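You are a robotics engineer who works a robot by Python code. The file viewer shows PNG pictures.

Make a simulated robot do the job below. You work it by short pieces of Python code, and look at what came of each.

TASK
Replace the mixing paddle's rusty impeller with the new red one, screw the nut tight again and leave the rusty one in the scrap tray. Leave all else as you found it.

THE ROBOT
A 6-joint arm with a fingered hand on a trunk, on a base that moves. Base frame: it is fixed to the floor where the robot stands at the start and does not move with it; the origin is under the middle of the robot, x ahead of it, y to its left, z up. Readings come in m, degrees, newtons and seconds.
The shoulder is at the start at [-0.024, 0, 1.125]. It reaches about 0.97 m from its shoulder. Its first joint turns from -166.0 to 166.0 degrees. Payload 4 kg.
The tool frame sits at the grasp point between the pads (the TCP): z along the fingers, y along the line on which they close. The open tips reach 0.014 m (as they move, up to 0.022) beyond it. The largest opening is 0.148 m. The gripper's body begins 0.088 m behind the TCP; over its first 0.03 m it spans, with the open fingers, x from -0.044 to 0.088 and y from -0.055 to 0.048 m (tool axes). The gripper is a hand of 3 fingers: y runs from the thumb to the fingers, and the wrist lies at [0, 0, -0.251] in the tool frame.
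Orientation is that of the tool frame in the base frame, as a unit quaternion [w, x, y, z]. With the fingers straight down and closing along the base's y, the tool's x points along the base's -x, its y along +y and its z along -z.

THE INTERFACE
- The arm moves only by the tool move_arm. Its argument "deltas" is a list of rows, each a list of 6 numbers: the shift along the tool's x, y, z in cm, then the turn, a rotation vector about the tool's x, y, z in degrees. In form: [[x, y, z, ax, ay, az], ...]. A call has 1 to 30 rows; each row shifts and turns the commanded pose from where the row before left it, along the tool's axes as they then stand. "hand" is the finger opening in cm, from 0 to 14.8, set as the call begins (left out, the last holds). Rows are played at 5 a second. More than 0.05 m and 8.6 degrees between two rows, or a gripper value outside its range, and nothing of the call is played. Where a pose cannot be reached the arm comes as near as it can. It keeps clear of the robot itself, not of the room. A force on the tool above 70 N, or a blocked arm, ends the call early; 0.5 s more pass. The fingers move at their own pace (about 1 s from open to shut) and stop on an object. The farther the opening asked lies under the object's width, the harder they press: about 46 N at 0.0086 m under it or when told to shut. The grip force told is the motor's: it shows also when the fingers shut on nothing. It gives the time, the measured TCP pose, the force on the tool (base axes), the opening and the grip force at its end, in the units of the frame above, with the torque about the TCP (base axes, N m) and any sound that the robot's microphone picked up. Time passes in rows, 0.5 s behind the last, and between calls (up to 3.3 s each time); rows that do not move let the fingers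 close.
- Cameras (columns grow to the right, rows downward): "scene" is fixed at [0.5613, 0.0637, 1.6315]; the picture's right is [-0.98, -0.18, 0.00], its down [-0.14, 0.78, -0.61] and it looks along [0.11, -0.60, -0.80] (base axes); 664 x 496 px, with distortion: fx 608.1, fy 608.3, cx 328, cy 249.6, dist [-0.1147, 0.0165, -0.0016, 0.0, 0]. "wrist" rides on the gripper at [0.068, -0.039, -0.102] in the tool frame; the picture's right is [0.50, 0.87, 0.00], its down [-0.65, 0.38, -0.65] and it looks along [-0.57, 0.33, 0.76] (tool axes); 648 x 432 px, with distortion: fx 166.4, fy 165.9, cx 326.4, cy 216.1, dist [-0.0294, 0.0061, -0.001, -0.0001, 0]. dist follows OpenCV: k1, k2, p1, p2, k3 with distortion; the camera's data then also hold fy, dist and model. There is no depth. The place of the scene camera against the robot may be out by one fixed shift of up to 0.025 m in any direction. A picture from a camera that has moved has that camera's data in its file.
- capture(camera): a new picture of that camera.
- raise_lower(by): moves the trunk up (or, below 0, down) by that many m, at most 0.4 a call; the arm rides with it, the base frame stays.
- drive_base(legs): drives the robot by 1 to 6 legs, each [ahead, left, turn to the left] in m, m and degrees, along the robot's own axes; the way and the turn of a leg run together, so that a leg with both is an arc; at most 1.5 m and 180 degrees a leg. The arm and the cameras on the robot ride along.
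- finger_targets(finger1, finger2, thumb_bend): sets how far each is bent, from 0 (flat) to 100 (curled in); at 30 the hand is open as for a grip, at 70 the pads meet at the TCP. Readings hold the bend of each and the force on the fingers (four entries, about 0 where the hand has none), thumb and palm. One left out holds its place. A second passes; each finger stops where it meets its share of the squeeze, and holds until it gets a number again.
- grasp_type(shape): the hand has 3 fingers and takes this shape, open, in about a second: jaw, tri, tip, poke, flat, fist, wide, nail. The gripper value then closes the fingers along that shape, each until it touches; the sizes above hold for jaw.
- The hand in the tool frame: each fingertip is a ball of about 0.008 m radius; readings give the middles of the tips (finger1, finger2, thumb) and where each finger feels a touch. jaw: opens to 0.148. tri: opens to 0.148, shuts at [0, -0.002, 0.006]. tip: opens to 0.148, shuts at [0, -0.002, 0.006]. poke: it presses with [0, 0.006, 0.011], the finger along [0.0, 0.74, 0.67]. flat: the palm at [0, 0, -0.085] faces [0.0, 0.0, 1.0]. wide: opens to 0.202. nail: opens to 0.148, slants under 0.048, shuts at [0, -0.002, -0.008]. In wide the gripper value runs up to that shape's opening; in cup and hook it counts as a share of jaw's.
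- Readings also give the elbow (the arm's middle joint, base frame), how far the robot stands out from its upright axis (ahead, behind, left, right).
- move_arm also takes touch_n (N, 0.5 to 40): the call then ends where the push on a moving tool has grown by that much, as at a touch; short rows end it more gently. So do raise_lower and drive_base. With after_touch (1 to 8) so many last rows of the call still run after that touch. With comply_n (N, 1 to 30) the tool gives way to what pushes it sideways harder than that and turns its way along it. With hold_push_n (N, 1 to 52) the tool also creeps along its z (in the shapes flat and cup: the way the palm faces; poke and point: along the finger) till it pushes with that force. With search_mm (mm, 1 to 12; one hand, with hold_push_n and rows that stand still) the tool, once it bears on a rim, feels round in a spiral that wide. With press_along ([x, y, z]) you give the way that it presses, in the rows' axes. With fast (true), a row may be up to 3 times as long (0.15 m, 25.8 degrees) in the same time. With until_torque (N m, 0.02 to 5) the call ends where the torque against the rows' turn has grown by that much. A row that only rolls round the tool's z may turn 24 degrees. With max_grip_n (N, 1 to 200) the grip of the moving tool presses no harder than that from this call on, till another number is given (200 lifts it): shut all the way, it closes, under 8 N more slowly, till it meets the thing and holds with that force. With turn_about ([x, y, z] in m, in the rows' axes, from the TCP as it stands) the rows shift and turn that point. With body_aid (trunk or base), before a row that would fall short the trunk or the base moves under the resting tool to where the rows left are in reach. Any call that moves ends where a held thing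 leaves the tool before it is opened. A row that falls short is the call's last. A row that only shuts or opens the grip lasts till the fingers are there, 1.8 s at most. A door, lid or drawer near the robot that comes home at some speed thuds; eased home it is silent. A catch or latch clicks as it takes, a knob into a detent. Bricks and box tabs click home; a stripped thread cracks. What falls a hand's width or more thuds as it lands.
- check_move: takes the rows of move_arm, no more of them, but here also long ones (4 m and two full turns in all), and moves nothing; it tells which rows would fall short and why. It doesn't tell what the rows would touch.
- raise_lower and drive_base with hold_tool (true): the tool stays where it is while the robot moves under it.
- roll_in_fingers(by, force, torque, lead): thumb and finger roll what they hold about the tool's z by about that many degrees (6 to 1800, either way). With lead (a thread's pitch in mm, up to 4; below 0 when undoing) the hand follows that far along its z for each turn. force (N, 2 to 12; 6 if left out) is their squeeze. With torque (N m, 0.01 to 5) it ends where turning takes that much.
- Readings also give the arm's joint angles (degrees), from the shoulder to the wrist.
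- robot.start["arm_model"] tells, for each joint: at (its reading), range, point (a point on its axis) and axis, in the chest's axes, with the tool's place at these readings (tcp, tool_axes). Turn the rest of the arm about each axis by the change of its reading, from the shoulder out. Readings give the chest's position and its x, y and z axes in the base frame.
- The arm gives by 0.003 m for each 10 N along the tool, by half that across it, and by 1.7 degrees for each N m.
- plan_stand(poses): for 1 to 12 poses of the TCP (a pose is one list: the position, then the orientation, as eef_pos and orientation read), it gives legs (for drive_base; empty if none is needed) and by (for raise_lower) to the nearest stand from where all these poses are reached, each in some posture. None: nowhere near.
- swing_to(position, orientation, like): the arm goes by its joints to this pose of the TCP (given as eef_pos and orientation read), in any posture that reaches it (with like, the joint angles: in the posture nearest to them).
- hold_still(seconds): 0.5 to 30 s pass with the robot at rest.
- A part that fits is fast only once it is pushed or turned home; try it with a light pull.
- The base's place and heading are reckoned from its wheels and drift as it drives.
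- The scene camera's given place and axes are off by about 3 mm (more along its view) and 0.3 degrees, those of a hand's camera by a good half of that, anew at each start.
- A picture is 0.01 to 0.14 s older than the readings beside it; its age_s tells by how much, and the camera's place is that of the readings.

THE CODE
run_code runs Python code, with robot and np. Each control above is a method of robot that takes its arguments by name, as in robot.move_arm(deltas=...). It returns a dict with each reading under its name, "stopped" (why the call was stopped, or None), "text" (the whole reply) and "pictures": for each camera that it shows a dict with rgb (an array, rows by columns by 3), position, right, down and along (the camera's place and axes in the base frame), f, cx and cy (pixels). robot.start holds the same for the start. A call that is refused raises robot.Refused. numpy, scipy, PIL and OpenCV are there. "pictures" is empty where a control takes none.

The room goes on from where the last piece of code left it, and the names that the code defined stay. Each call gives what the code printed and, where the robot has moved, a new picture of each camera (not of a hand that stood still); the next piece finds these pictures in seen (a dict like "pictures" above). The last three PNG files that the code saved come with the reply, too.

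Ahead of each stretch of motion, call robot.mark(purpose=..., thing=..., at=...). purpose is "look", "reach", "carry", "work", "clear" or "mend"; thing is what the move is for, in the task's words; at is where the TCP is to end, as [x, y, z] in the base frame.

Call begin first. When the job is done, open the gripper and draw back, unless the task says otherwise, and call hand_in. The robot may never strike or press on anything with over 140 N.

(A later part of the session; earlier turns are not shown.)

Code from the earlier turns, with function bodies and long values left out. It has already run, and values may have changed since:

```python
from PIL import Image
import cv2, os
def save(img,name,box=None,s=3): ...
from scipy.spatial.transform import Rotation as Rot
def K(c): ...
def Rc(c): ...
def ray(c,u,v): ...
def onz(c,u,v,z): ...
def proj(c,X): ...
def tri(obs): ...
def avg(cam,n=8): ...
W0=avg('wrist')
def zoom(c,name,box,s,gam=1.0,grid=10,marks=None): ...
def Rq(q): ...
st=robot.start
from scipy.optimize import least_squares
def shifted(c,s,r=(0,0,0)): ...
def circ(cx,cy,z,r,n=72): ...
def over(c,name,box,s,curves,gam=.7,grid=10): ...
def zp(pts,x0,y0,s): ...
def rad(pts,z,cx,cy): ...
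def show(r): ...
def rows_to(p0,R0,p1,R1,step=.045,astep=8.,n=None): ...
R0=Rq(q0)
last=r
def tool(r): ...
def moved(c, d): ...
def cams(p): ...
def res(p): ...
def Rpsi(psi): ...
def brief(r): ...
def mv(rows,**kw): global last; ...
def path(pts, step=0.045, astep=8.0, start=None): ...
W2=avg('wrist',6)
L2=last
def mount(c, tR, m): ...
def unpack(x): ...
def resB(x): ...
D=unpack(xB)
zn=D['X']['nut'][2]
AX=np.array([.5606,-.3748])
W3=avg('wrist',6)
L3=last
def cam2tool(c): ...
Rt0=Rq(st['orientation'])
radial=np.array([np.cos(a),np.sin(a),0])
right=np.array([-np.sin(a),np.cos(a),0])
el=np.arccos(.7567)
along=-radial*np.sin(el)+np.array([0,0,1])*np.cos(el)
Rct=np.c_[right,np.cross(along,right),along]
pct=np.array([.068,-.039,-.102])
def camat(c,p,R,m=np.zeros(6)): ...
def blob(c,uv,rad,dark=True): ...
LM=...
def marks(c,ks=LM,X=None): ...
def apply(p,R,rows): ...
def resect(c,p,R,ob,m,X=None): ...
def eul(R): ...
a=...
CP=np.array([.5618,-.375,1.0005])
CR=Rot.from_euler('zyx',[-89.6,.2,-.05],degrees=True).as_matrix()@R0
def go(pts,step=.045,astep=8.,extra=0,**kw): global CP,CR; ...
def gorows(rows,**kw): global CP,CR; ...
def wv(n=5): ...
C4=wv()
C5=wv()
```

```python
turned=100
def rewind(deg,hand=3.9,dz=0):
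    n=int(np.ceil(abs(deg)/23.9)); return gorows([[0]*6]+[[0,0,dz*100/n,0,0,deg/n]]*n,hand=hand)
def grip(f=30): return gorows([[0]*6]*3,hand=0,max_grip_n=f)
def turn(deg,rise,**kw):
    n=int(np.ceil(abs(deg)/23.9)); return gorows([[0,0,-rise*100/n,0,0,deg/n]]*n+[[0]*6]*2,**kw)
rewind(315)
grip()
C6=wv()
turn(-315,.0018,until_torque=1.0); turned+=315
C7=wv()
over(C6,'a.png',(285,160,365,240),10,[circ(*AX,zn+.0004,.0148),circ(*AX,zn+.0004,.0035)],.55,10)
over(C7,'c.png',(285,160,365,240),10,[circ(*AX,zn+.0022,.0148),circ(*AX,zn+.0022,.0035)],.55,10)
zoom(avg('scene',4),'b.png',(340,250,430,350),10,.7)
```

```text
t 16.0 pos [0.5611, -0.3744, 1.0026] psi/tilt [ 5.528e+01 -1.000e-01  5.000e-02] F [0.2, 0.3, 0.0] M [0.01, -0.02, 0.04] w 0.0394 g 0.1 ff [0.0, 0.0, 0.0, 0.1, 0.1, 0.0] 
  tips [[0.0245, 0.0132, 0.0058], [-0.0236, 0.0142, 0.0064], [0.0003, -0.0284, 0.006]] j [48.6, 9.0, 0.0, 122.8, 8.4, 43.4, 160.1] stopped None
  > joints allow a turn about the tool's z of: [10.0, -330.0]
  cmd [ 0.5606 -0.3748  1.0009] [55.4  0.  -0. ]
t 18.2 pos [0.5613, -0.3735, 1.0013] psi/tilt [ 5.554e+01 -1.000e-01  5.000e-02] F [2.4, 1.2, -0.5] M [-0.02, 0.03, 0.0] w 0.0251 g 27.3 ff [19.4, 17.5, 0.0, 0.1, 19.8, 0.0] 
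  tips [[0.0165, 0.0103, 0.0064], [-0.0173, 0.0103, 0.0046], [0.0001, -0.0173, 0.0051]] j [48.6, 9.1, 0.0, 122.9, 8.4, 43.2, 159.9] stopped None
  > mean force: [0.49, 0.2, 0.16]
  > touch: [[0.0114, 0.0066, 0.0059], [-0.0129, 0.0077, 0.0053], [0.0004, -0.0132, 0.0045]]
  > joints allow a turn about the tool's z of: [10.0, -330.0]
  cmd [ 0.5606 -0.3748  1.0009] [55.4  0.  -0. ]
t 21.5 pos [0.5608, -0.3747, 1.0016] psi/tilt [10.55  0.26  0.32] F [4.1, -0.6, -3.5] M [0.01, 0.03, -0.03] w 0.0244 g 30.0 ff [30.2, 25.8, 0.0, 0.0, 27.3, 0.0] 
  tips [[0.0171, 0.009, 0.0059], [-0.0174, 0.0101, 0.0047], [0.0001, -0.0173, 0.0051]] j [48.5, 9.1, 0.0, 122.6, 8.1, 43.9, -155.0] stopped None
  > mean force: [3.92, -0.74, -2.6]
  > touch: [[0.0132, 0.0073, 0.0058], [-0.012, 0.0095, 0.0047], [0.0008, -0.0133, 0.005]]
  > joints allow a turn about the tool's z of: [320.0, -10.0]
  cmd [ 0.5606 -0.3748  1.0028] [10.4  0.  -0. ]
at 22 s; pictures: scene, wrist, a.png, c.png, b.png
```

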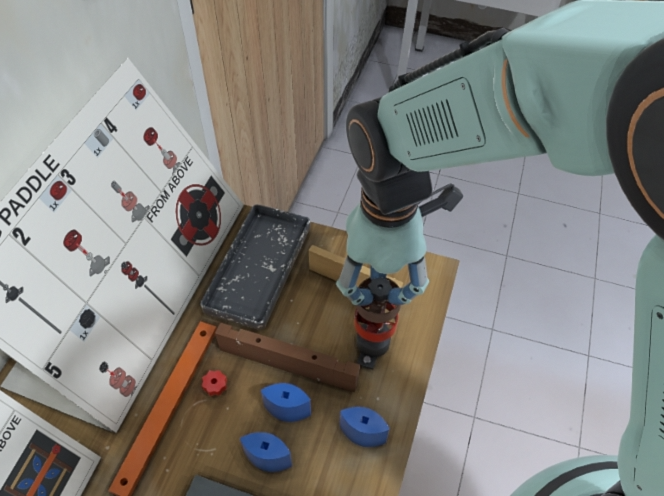

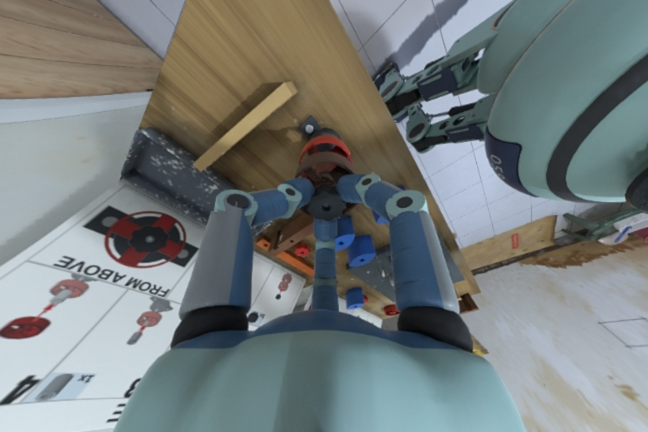

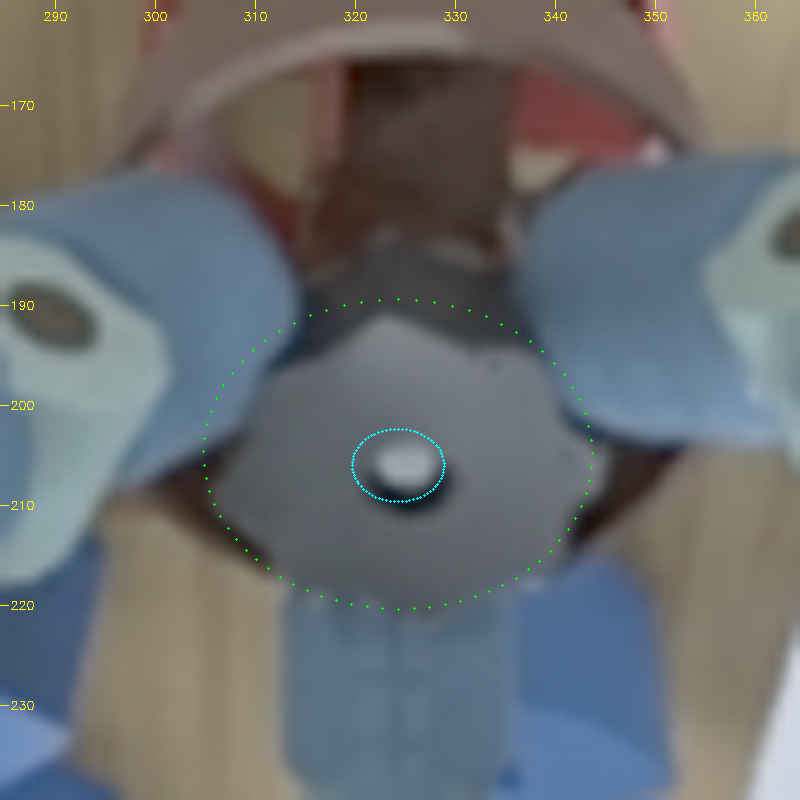

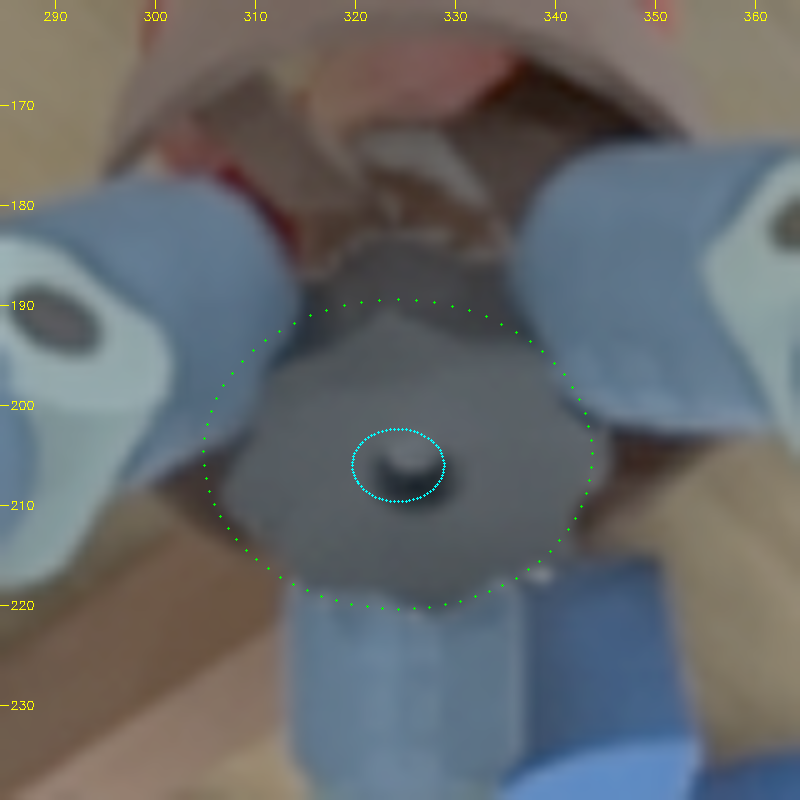

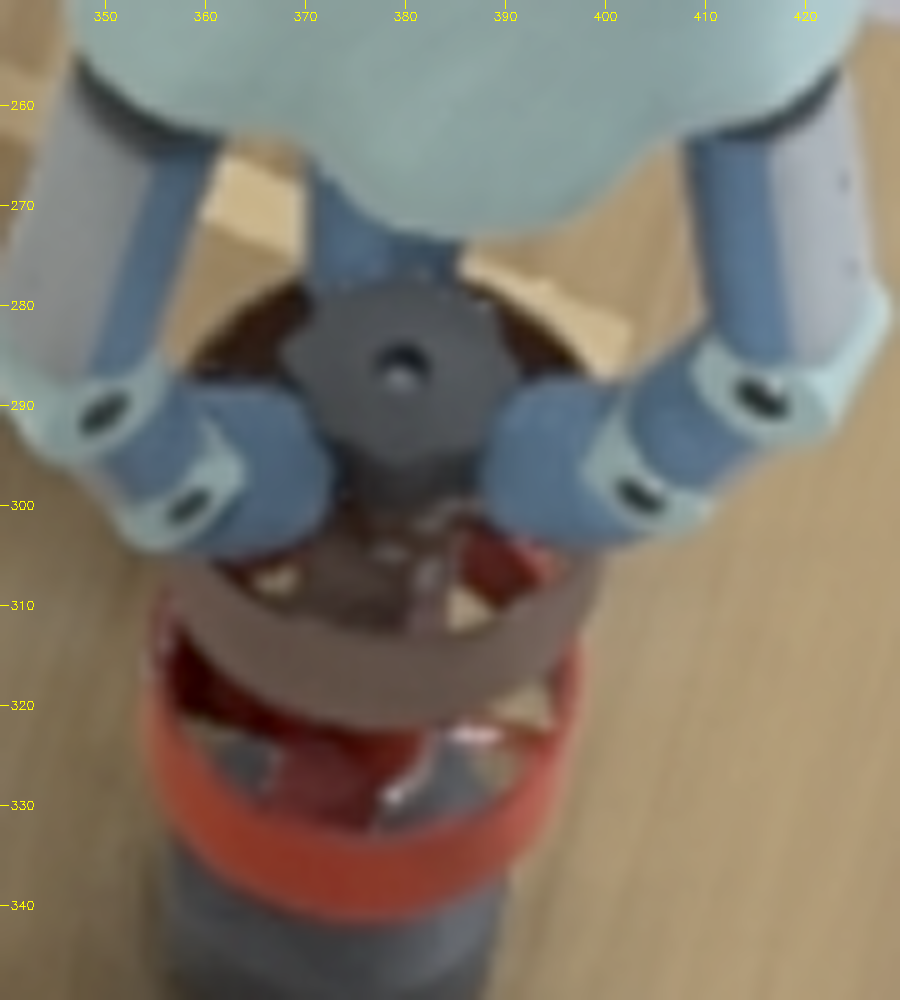

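```python
def mf(r):
    for k in r:
        if k.startswith('mean'): return np.array(r[k])
    return np.array(r['ft_force'])
print([k for k in last])
def nutpx():
    c=avg('scene',4); g=c['rgb'][270:300,365:395].astype(float).sum(2)/3; return c
strokes=[]
def undo_stroke(back=.0008,rise=.0018):
    global turned
    rewind(315,dz=back); g=grip(20); f0=mf(g)
    r=turn(-315,rise,until_torque=1.0); turned+=315; f=mf(r)
    strokes.append((turned,CP[2],f0,f,avg('scene',3),wv(3))); print('== turned',turned,'f0',f0,'f',f); return f[2]-f0[2],r
import io,contextlib
for i in range(3):
    buf=io.StringIO()
    with contextlib.redirect_stdout(buf): dz,r=undo_stroke()
    print(turned,round(CP[2],4),strokes[-1][2],strokes[-1][3],r['moment'],r['width'],r['stopped'],[l for l in buf.getvalue().split('\n') if 'sound' in l or 'heard' in l])
    if dz>-1.0 or r['stopped']: break
ims=[cv2.resize(s[4]['rgb'][268:318,358:402],None,fx=9,fy=9,interpolation=cv2.INTER_CUBIC) for s in strokes]
ims2=[cv2.resize(s[5]['rgb'][178:228,303:347],None,fx=9,fy=9,interpolation=cv2.INTER_CUBIC) for s in strokes]
Image.fromarray((255*(np.vstack([np.hstack(ims),np.hstack(ims2)])/255.)**.6).astype(np.uint8)).save('a.png')
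```

```text
['stopped', 'text', 'time_s', 'eef_pos', 'orientation', 'ft_force', 'mean force', 'moment', 'width', 'grasp_force', 'shape', 'bend', 'finger forces', 'fingertips', 'touch', 'joint angles', 'elbow', "joints allow a turn about the tool's z of", 'trunk travel left (down, up)', 'robot x, y, heading', 'stands out', 'chest position', 'chest axes', 'pictures']
730 1.0038 [0.92 0.34 0.23] [ 2.71  1.31 -0.44] [-0.01, -0.06, -0.03] 0.024 None []
at 32 s; pictures: scene, wrist, a.png
```

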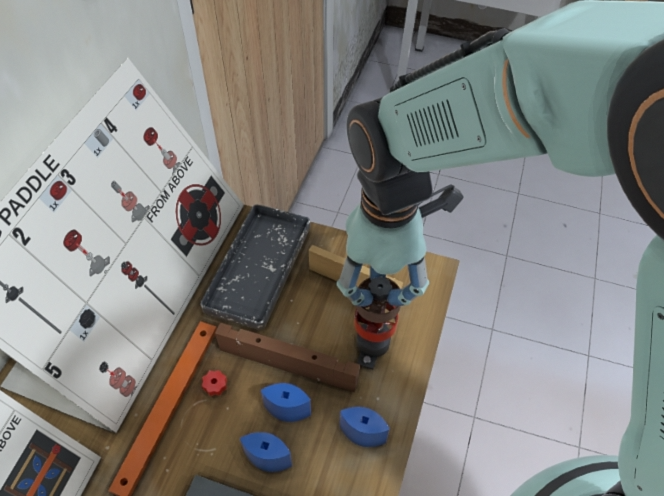

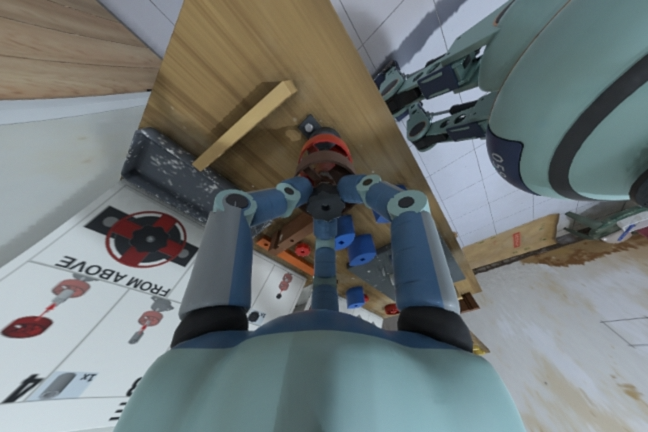

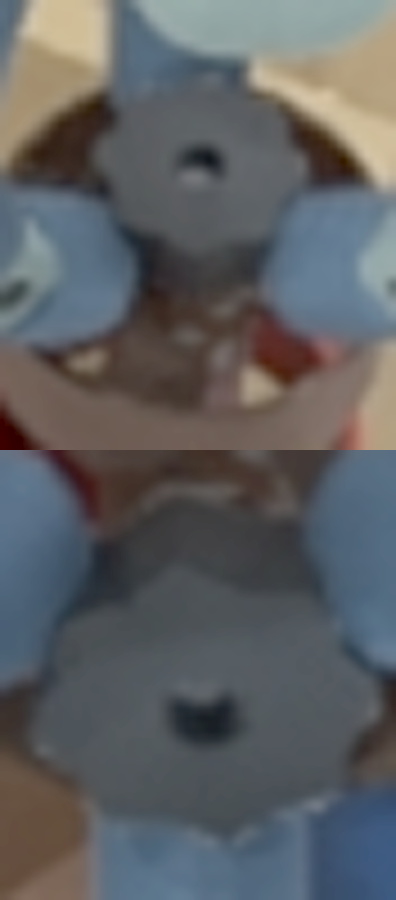

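```python
r=gorows([[0,0,-.12,0,0,0]]+[[0]*6]*2)
```

```text
t 32.6 pos [0.5608, -0.3746, 1.0025] psi/tilt [10.33  0.03  0.34] F [2.4, 1.3, -3.3] M [-0.02, -0.01, -0.01] w 0.0239 g 20.0 ff [19.1, 18.0, 0.0, 0.0, 16.9, 0.0] 
  tips [[0.0171, 0.0112, 0.0056], [-0.0158, 0.0099, 0.0064], [0.0, -0.0192, 0.0051]] j [48.6, 9.1, 0.0, 122.6, 8.5, 43.8, -155.0] stopped None
  > mean force: [2.95, 0.91, -3.02]
  > touch: [[0.013, 0.0063, 0.0058], [-0.0112, 0.0081, 0.0058], [0.0009, -0.0139, 0.0048]]
  > joints allow a turn about the tool's z of: [320.0, -10.0]
  cmd [ 0.5606 -0.3748  1.005 ] [10.4  0.  -0. ]
at 33 s; pictures: scene, wrist
```

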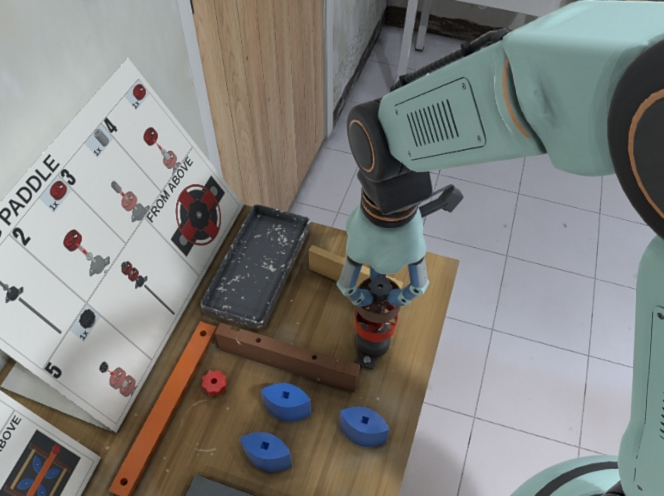

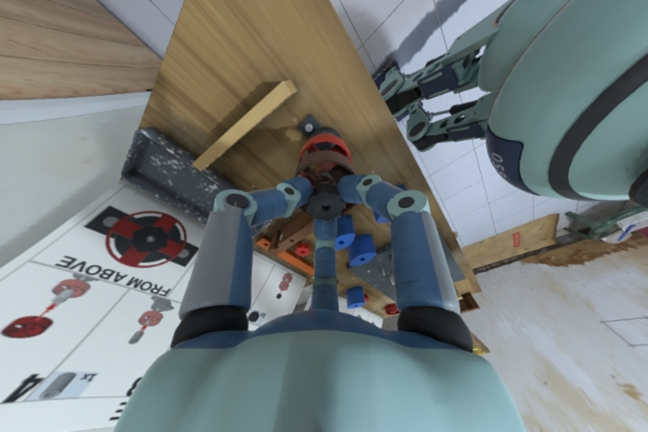

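```python
def run_undo(n,first_back):
    for i in range(n):
        buf=io.StringIO()
        with contextlib.redirect_stdout(buf): dz,r=undo_stroke(back=first_back if i==0 else .0017,rise=.0027)
        print(turned,round(CP[2],4),r['eef_pos'],strokes[-1][2],strokes[-1][3],r['moment'],r['width'],r['stopped'],[k+str(r[k]) for k in r if 'sound' in k or 'heard' in k])
        if dz>-1.0 or r['stopped']: break
def strip(ss):
    ims=[cv2.resize(s[4]['rgb'][262:312,358:402],None,fx=8,fy=8,interpolation=cv2.INTER_CUBIC) for s in ss]
    ims2=[cv2.resize(s[5]['rgb'][172:222,303:347],None,fx=8,fy=8,interpolation=cv2.INTER_CUBIC) for s in ss]
    Image.fromarray((255*(np.vstack([np.hstack(ims),np.hstack(ims2)])/255.)**.6).astype(np.uint8)).save('a.png')
run_undo(3,.0023); strip(strokes)
```

```text
1045 1.0054 [0.5606, -0.3749, 1.0013] [ 0.33 -0.2   0.12] [ 0.13 -0.15 -5.62] [-0.01, 0.0, 0.01] 0.0236 None []
1360 1.0064 [0.5608, -0.3741, 1.0034] [0.17 0.28 0.11] [ 1.95 -1.42 -3.5 ] [0.02, -0.03, 0.0] 0.0262 None []
1675 1.0074 [0.5625, -0.3743, 1.0087] [ 0.63 -0.15  0.27] [ 0.2  -0.37 -0.24] [-0.01, -0.01, -0.02] 0.0241 None []
at 63 s; pictures: scene, wrist, a.png
```

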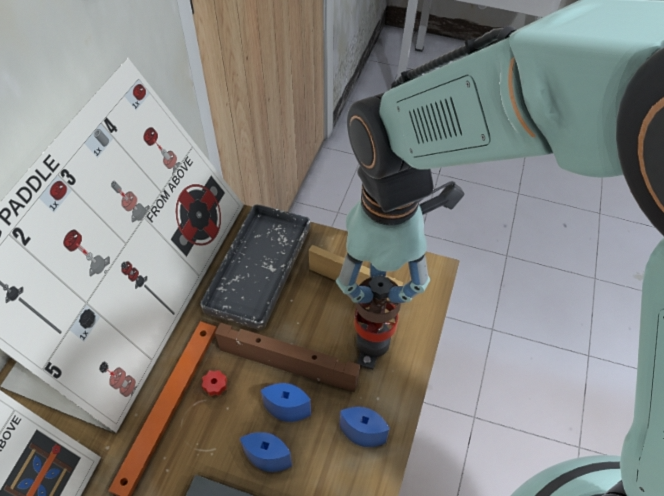

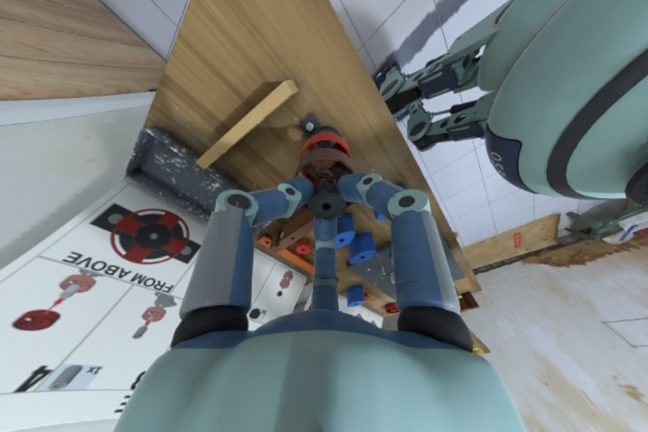

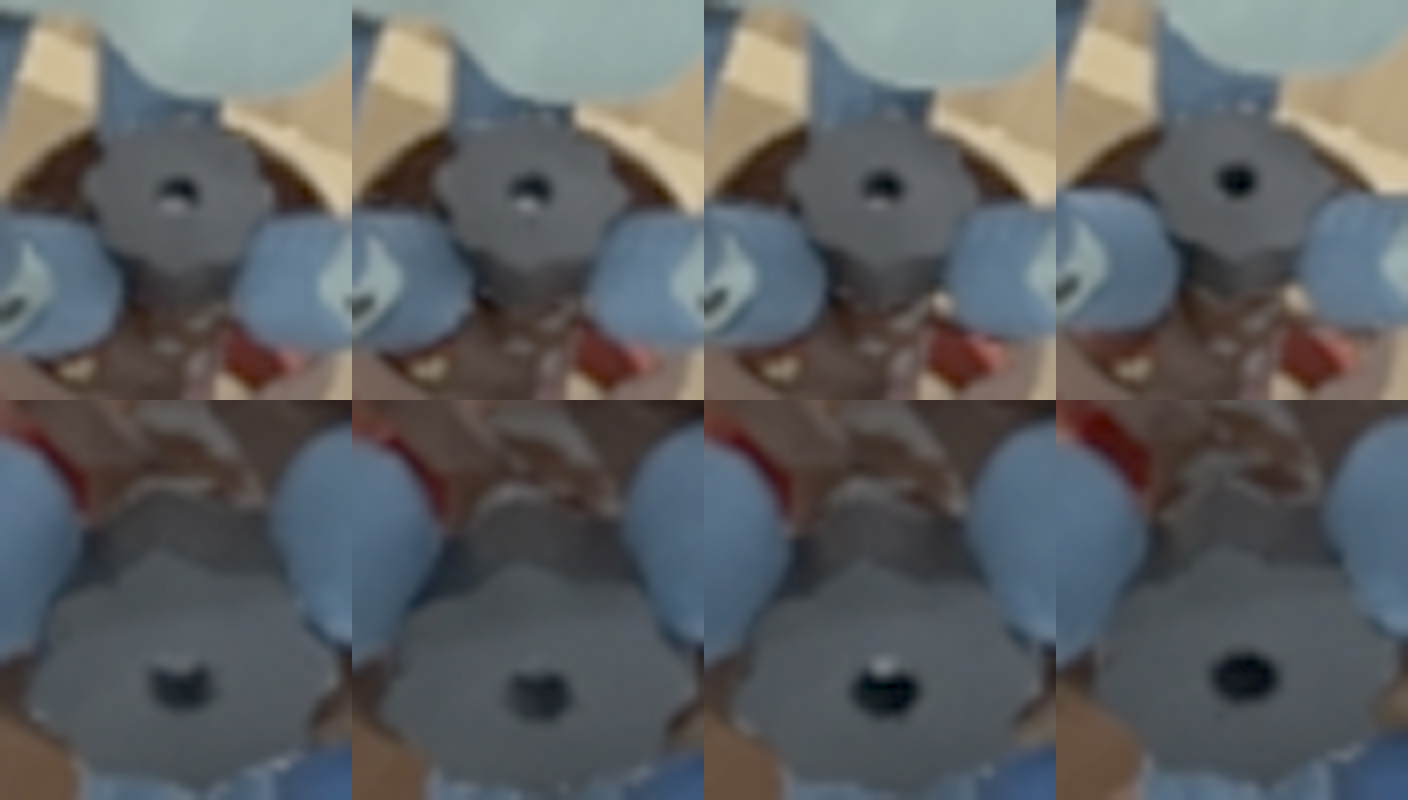

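```python
SC=D['C']['S']; ZT=.8585
for nm,(u,v,z) in dict(plank_top_near=(308.5,250,.9085),plank_bot=(309,269,ZT),plank_bot2=(355,289,ZT),tray_c1=(263,324,ZT+.02),tray_c2=(309.5,218,ZT+.02),tray_c3=(201,305,ZT+.02),tray_c4=(255,205,ZT+.02),bar1=(218,323.5,.9085),bar2=(359,363.5,.9085)).items(): print(nm,onz(SC,u,v,z).round(3))
Cn=strokes[-1][5]
zoom(Cn,'a.png',(110,60,330,270),5,.7)
sp=np.array([.665,-.402])
over(SC,'b.png',(190,190,420,400),5,[circ(*sp,ZT,.015),circ(*sp,ZT,.035),circ(*sp,.905,.064)],.8)
print(proj(Cn,[.85,.2,.87]))
zoom(Cn,'c.png',(340,270,440,340),12,.8)
```

```text
plank_top_near [ 0.674 -0.484  0.908]
plank_bot [ 0.675 -0.485  0.858]
plank_bot2 [ 0.599 -0.46   0.858]
tray_c1 [ 0.718 -0.365  0.879]
tray_c2 [ 0.69  -0.57   0.879]
tray_c3 [ 0.815 -0.38   0.879]
tray_c4 [ 0.784 -0.582  0.879]
bar1 [ 0.772 -0.338  0.908]
bar2 [ 0.573 -0.312  0.908]
[[392.09687038 308.76252919]]
at 63 s; pictures: a.png, b.png, c.png
```

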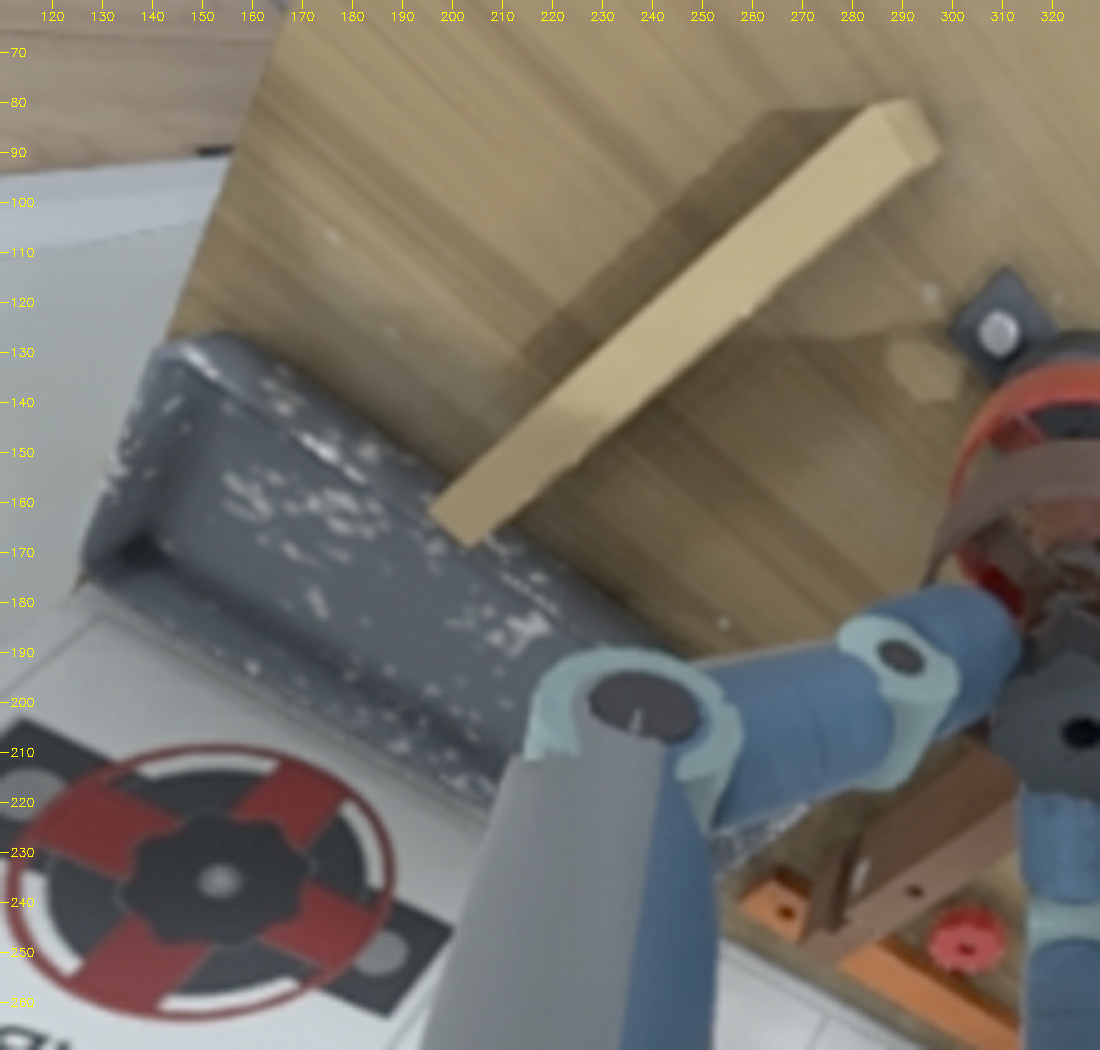

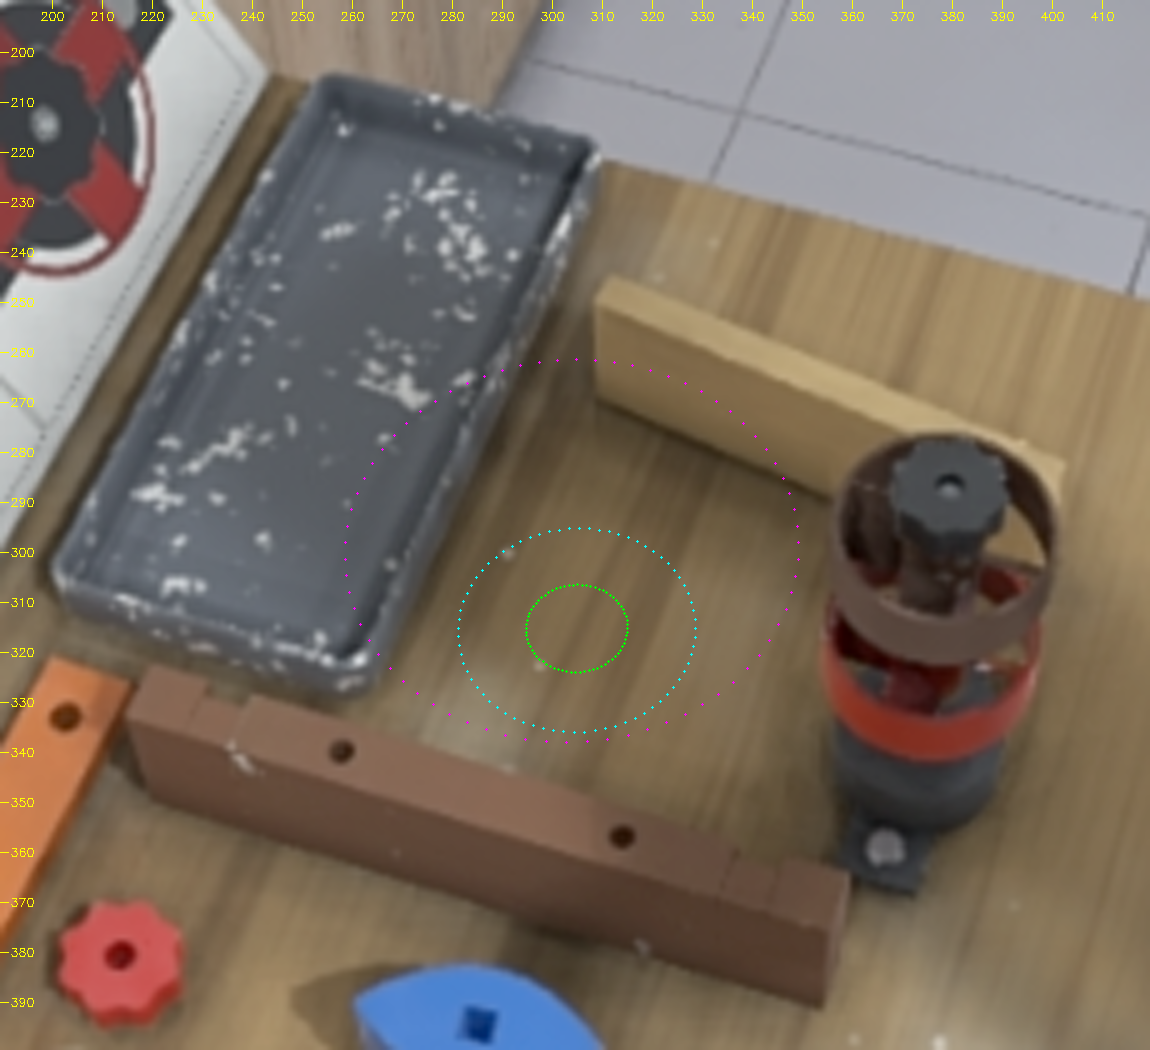

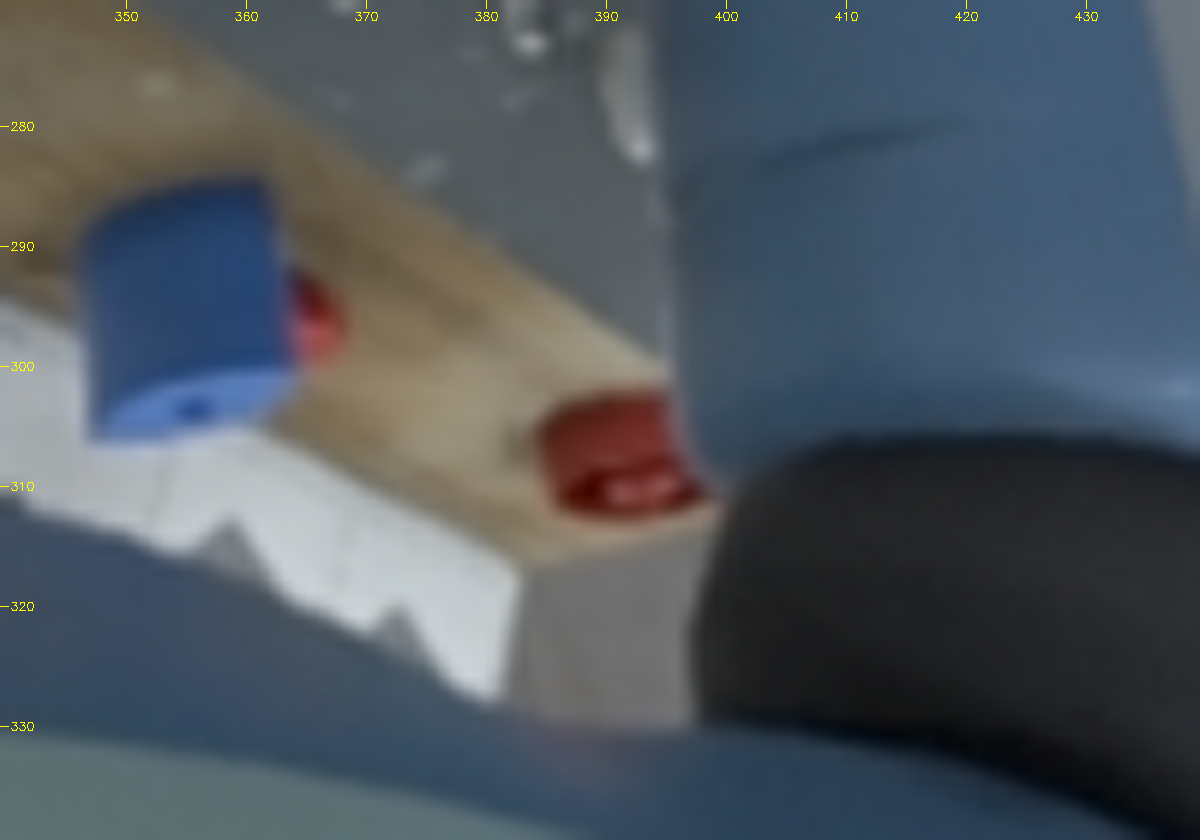

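```python
robot.mark(purpose='carry',thing='nut of the mixing paddle',at=[0.665,-0.402,0.873])
r=go([([*AX,1.02],Rpsi(10.4),.007)],touch_n=6)
if not r['stopped']:
    Cshaft=wv(6); Sshaft=avg('scene',6)
    go([([.575,-.379,1.03],Rpsi(10.4)),([.645,-.398,1.03],Rpsi(10.4),.04),([.665,-.402,1.005],Rpsi(10.4)),([.665,-.402,.915],Rpsi(10.4)),([.665,-.402,.888],Rpsi(10.4),.015)])
    Sa=avg('scene',8)
    zoom(Sa,'a.png',(345,265,415,335),14,.6)
    zoom(Cshaft,'b.png',(285,135,365,230),11,.6)
```

```text
t 63.6 pos [0.5617, -0.373, 1.0192] psi/tilt [10.21 -0.22  0.13] F [-0.3, 0.6, 0.8] M [-0.02, 0.0, -0.01] w 0.0241 g 19.6 ff [20.9, 16.6, 0.0, 0.0, 18.2, 0.0] 
  tips [[0.0181, 0.0087, 0.0046], [-0.0151, 0.0095, 0.0048], [0.0004, -0.0179, 0.0052]] j [48.8, 7.2, 0.0, 121.6, 8.1, 46.4, -154.5] stopped None
  > touch: [[0.0142, 0.0075, 0.0053], [-0.0115, 0.0081, 0.0046], [0.0019, -0.0146, 0.0066]]
  > joints allow a turn about the tool's z of: [320.0, -10.0]
  cmd [ 0.5606 -0.3748  1.02  ] [10.4  0.  -0. ]
t 65.7 pos [0.6626, -0.4026, 0.8891] psi/tilt [10.21 -0.1   0.12] F [0.4, 0.1, -0.4] M [0.04, -0.02, 0.01] w 0.0243 g 20.2 ff [20.6, 16.5, 0.0, 0.0, 18.0, 0.0] 
  tips [[0.0181, 0.0087, 0.0046], [-0.015, 0.0099, 0.0052], [0.0004, -0.0179, 0.0052]] j [40.4, 31.4, 0.0, 108.0, 8.8, 35.2, -147.8] stopped None
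  > touch: [[0.014, 0.006, 0.0046], [-0.0107, 0.0085, 0.0049], [0.001, -0.0131, 0.0055]]
  > joints allow a turn about the tool's z of: [320.0, -20.0]
  cmd [ 0.665 -0.402  0.888] [10.4  0.  -0. ]
at 66 s; pictures: scene, wrist, a.png, b.png
```

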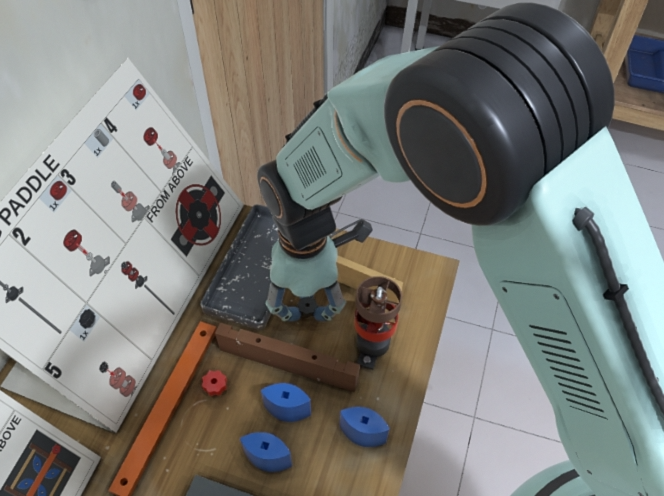

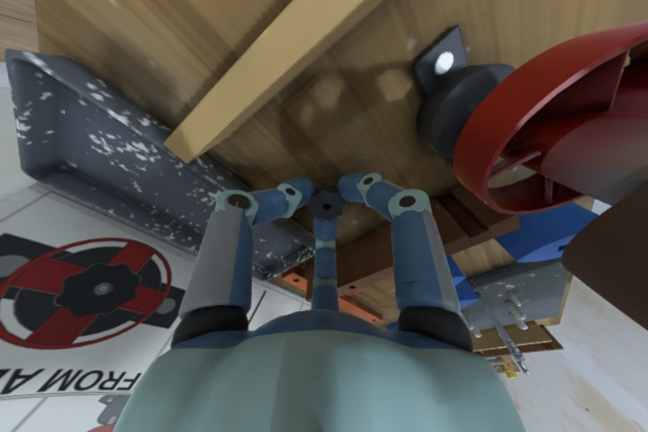

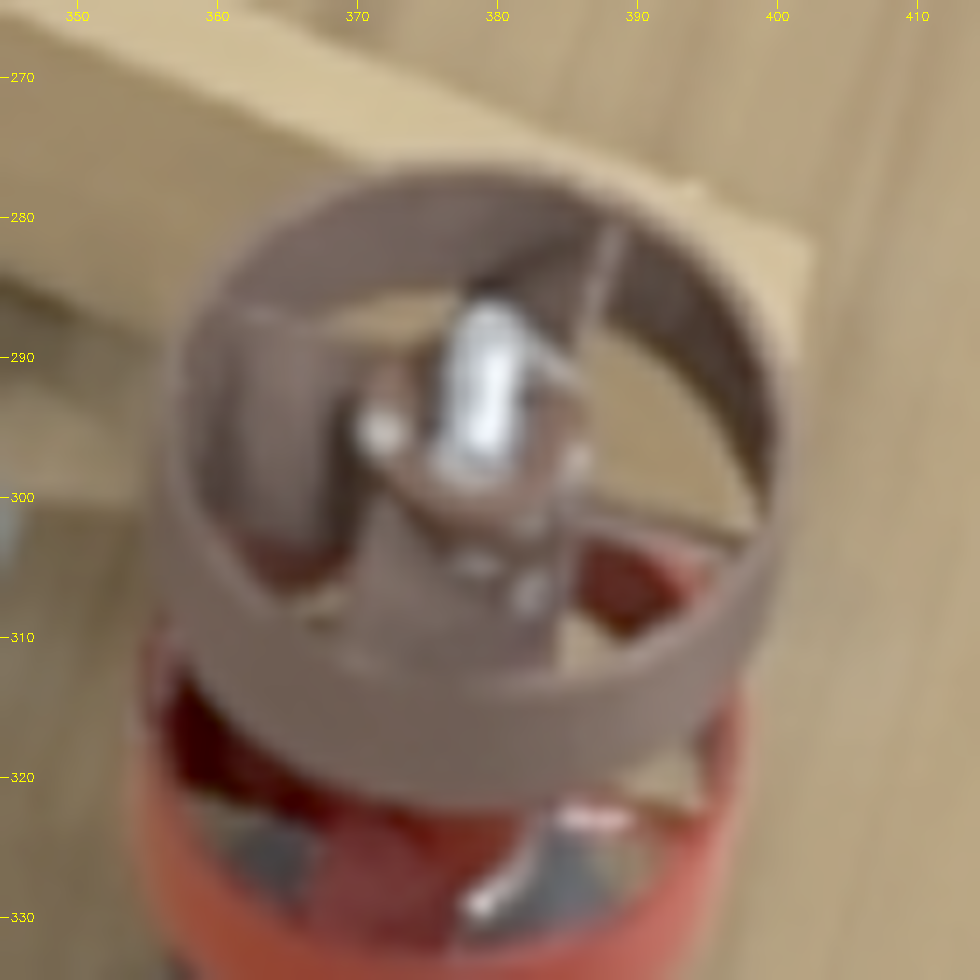

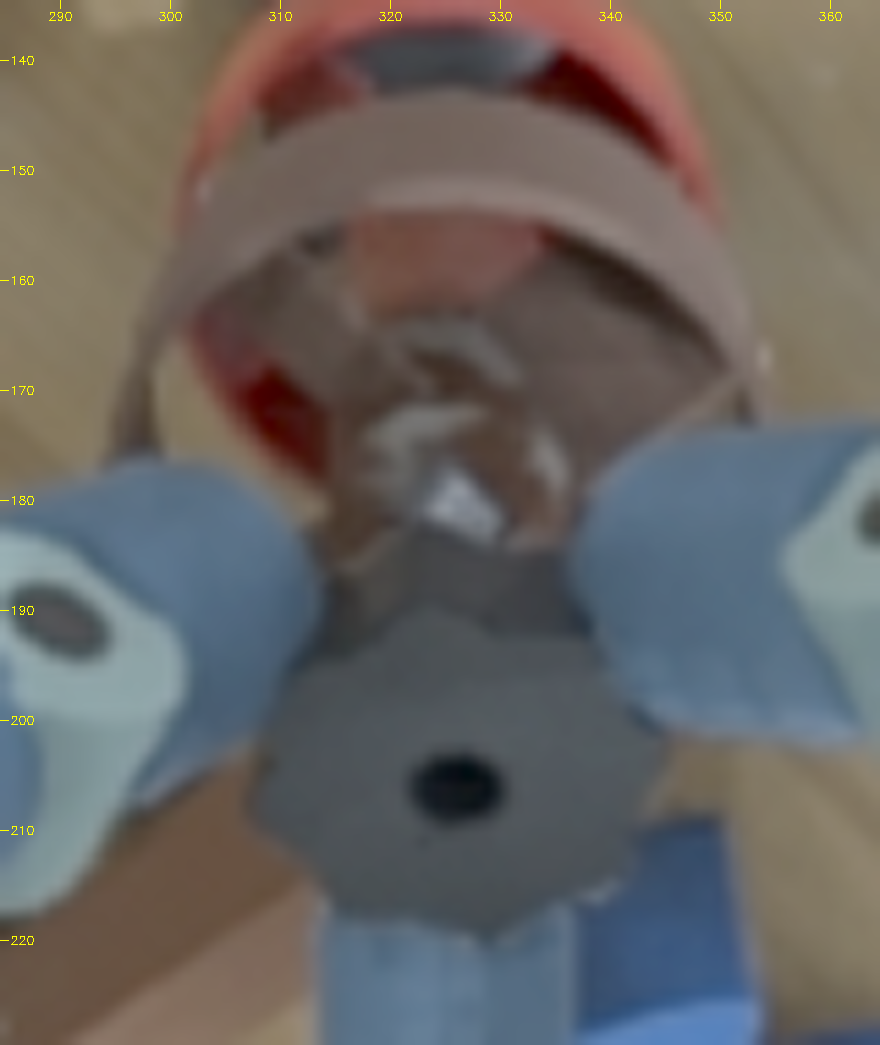

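```python
Cside=wv(6)
r=go([([.665,-.402,.868],Rpsi(10.4),.003)],touch_n=2.5)
zoom(Cside,'a.png',(400,0,648,330),4,.6)
zoom(avg('scene',5),'b.png',(260,270,360,350),10,.6)
```

```text
t 67.4 pos [0.6639, -0.4014, 0.8757] psi/tilt [10.21 -0.1   0.12] F [-0.1, 0.4, 1.3] M [0.0, 0.01, 0.0] w 0.0243 g 20.0 ff [20.7, 17.2, 0.1, 0.0, 17.9, 0.0] 
  tips [[0.018, 0.0102, 0.0048], [-0.016, 0.009, 0.0053], [0.0004, -0.0179, 0.0052]] j [40.2, 32.8, 0.0, 107.9, 9.0, 33.8, -147.9] stopped stopped in row 6: the force on the tool changed by as much as was asked; the commanded pose now lies on the row's line, as far along as the tool got
  > touch: [[0.014, 0.0069, 0.0055], [-0.0113, 0.0082, 0.0047], [0.001, -0.0137, 0.0039]]
  > joints allow a turn about the tool's z of: [320.0, -20.0]
  > stopped in row 6: the force on the tool changed by as much as was asked; the commanded pose now lies on the row's line, as far along as the tool got
  (resync)
  cmd [ 0.6639 -0.4014  0.8757] [10.21 -0.1   0.12]
at 67 s; pictures: scene, wrist, a.png, b.png
```

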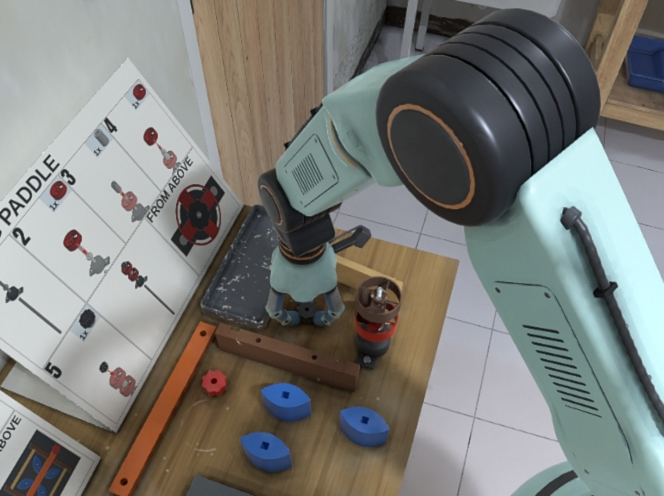

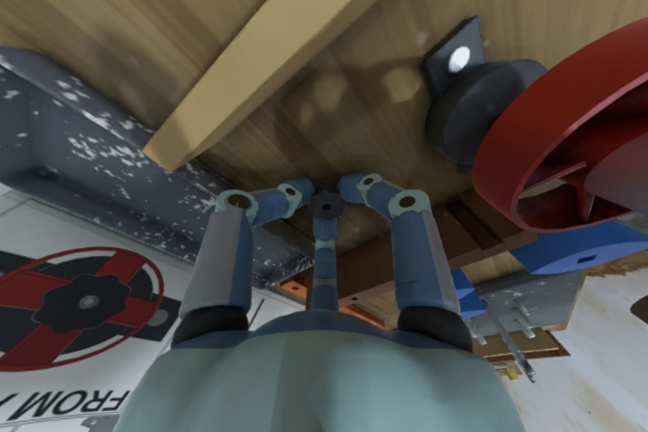

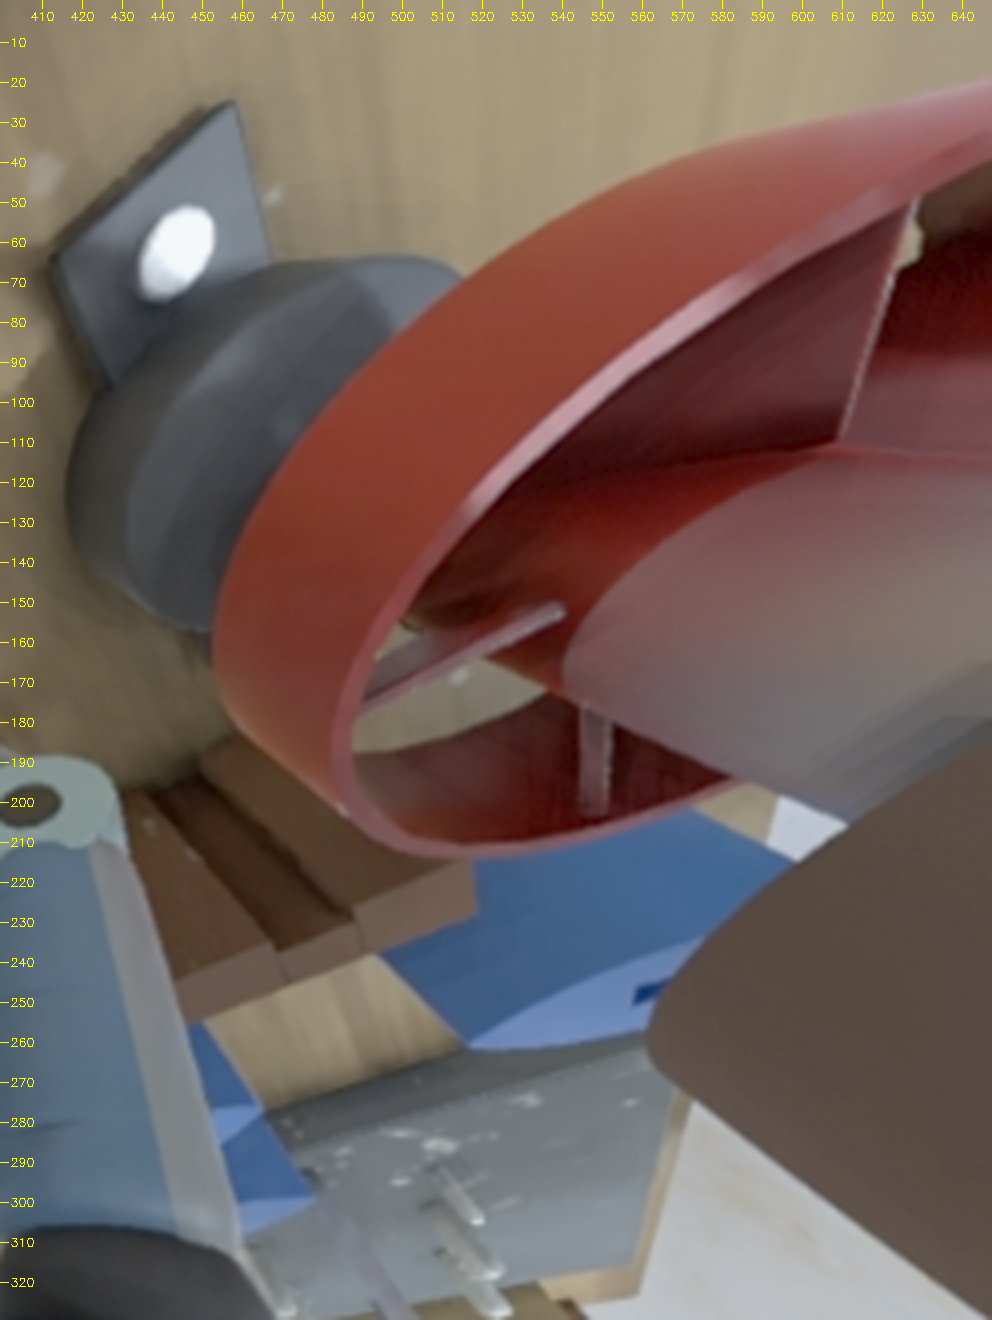

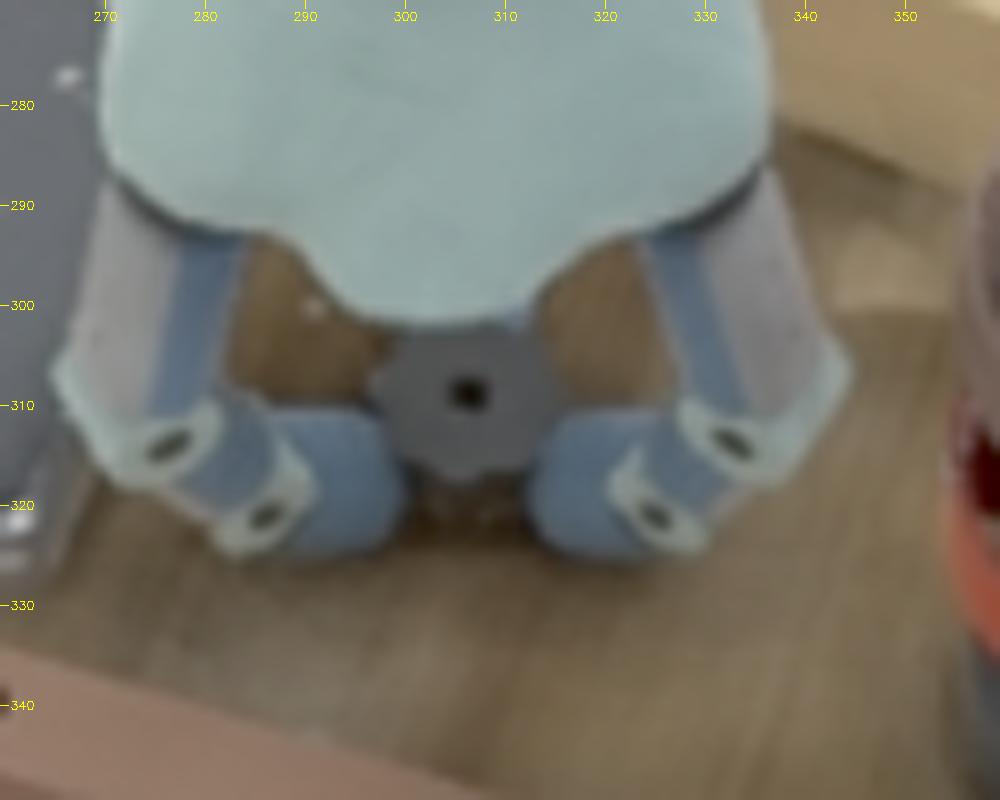

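```python
CP=np.array([.665,-.402,.8752]);CR=Rpsi(10.4)
def gorows(rows,**kw):
    global CP,CR
    r=mv(rows,**kw)
    if r['stopped']:
        import re
        m_=re.search(r'in row (\d+)',r['stopped'])
        if m_ and "row's line" in r['stopped']:
            mp,mR=tool(r); best=None; p_,R_=CP,CR
            for row in rows[:int(m_.group(1))]:
                for s in np.linspace(0,1,21):
                    a,b=apply(p_,R_,[np.array(row,float)*s]); e=np.linalg.norm(a-mp)/.001+np.degrees(Rot.from_matrix(b.T@mR).magnitude())/.3
                    if best is None or e<best[0]: best=(e,a,b)
                p_,R_=apply(p_,R_,[row])
            CP,CR=best[1],best[2]
        else: CP,CR=tool(r)
        print('  (resync)')
    else: CP,CR=apply(CP,CR,rows)
    print('  cmd',CP.round(4),eul(CR)); return r
robot.mark(purpose='clear',thing='nut of the mixing paddle',at=[0.665,-0.402,0.93])
gorows([[0]*6]+rows_to(CP,CR,[.665,-.402,.90],CR,step=.013),hand=3.9)
Cnut=wv(6)
robot.mark(purpose='reach',thing='rusty impeller',at=[0.5606,-0.3748,0.984])
go([([.665,-.402,.99],Rpsi(10.4)),([.65,-.398,1.025],Rpsi(6)),([.58,-.38,1.035],Rpsi(-5),.04),([*AX,1.025],Rpsi(-8))],hand=4.5)
Cr=wv(8); Sr=avg('scene',6)
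zoom(Cr,'a.png',(285,130,365,220),13,.6)
zoom(Cnut,'b.png',(285,150,365,230),10,.6)
zoom(Sr,'c.png',(280,260,420,345),9,.6)
```

```text
t 69.0 pos [0.6645, -0.4016, 0.8984] psi/tilt [10.21 -0.1   0.12] F [-0.1, 0.0, 0.8] M [-0.01, 0.0, 0.01] w 0.0399 g 0.0 ff [0.1, 0.1, 0.1, 0.1, 0.1, 0.0] 
  tips [[0.023, 0.0143, 0.0055], [-0.0232, 0.0144, 0.006], [-0.0001, -0.0275, 0.0063]] j [40.3, 30.3, 0.0, 107.7, 8.5, 36.5, -147.3] stopped None
  > joints allow a turn about the tool's z of: [320.0, -20.0]
  cmd [ 0.665 -0.402  0.9  ] [10.4  0.  -0. ]
t 70.9 pos [0.5615, -0.3729, 1.0274] psi/tilt [-8.26  0.   -0.  ] F [0.2, -0.4, 0.1] M [-0.01, 0.01, 0.02] w 0.0458 g 0.0 ff [0.0, 0.1, 0.0, 0.1, 0.0, 0.0] 
  tips [[0.0257, 0.015, 0.0058], [-0.0261, 0.0148, 0.0062], [0.0004, -0.031, 0.0066]] j [48.7, 6.3, 0.0, 121.4, 7.6, 47.5, -135.6] stopped None
  > joints allow a turn about the tool's z of: [300.0, -30.0]
  cmd [ 0.5606 -0.3748  1.025 ] [-8.  0. -0.]
at 71 s; pictures: scene, wrist, a.png, b.png, c.png
```

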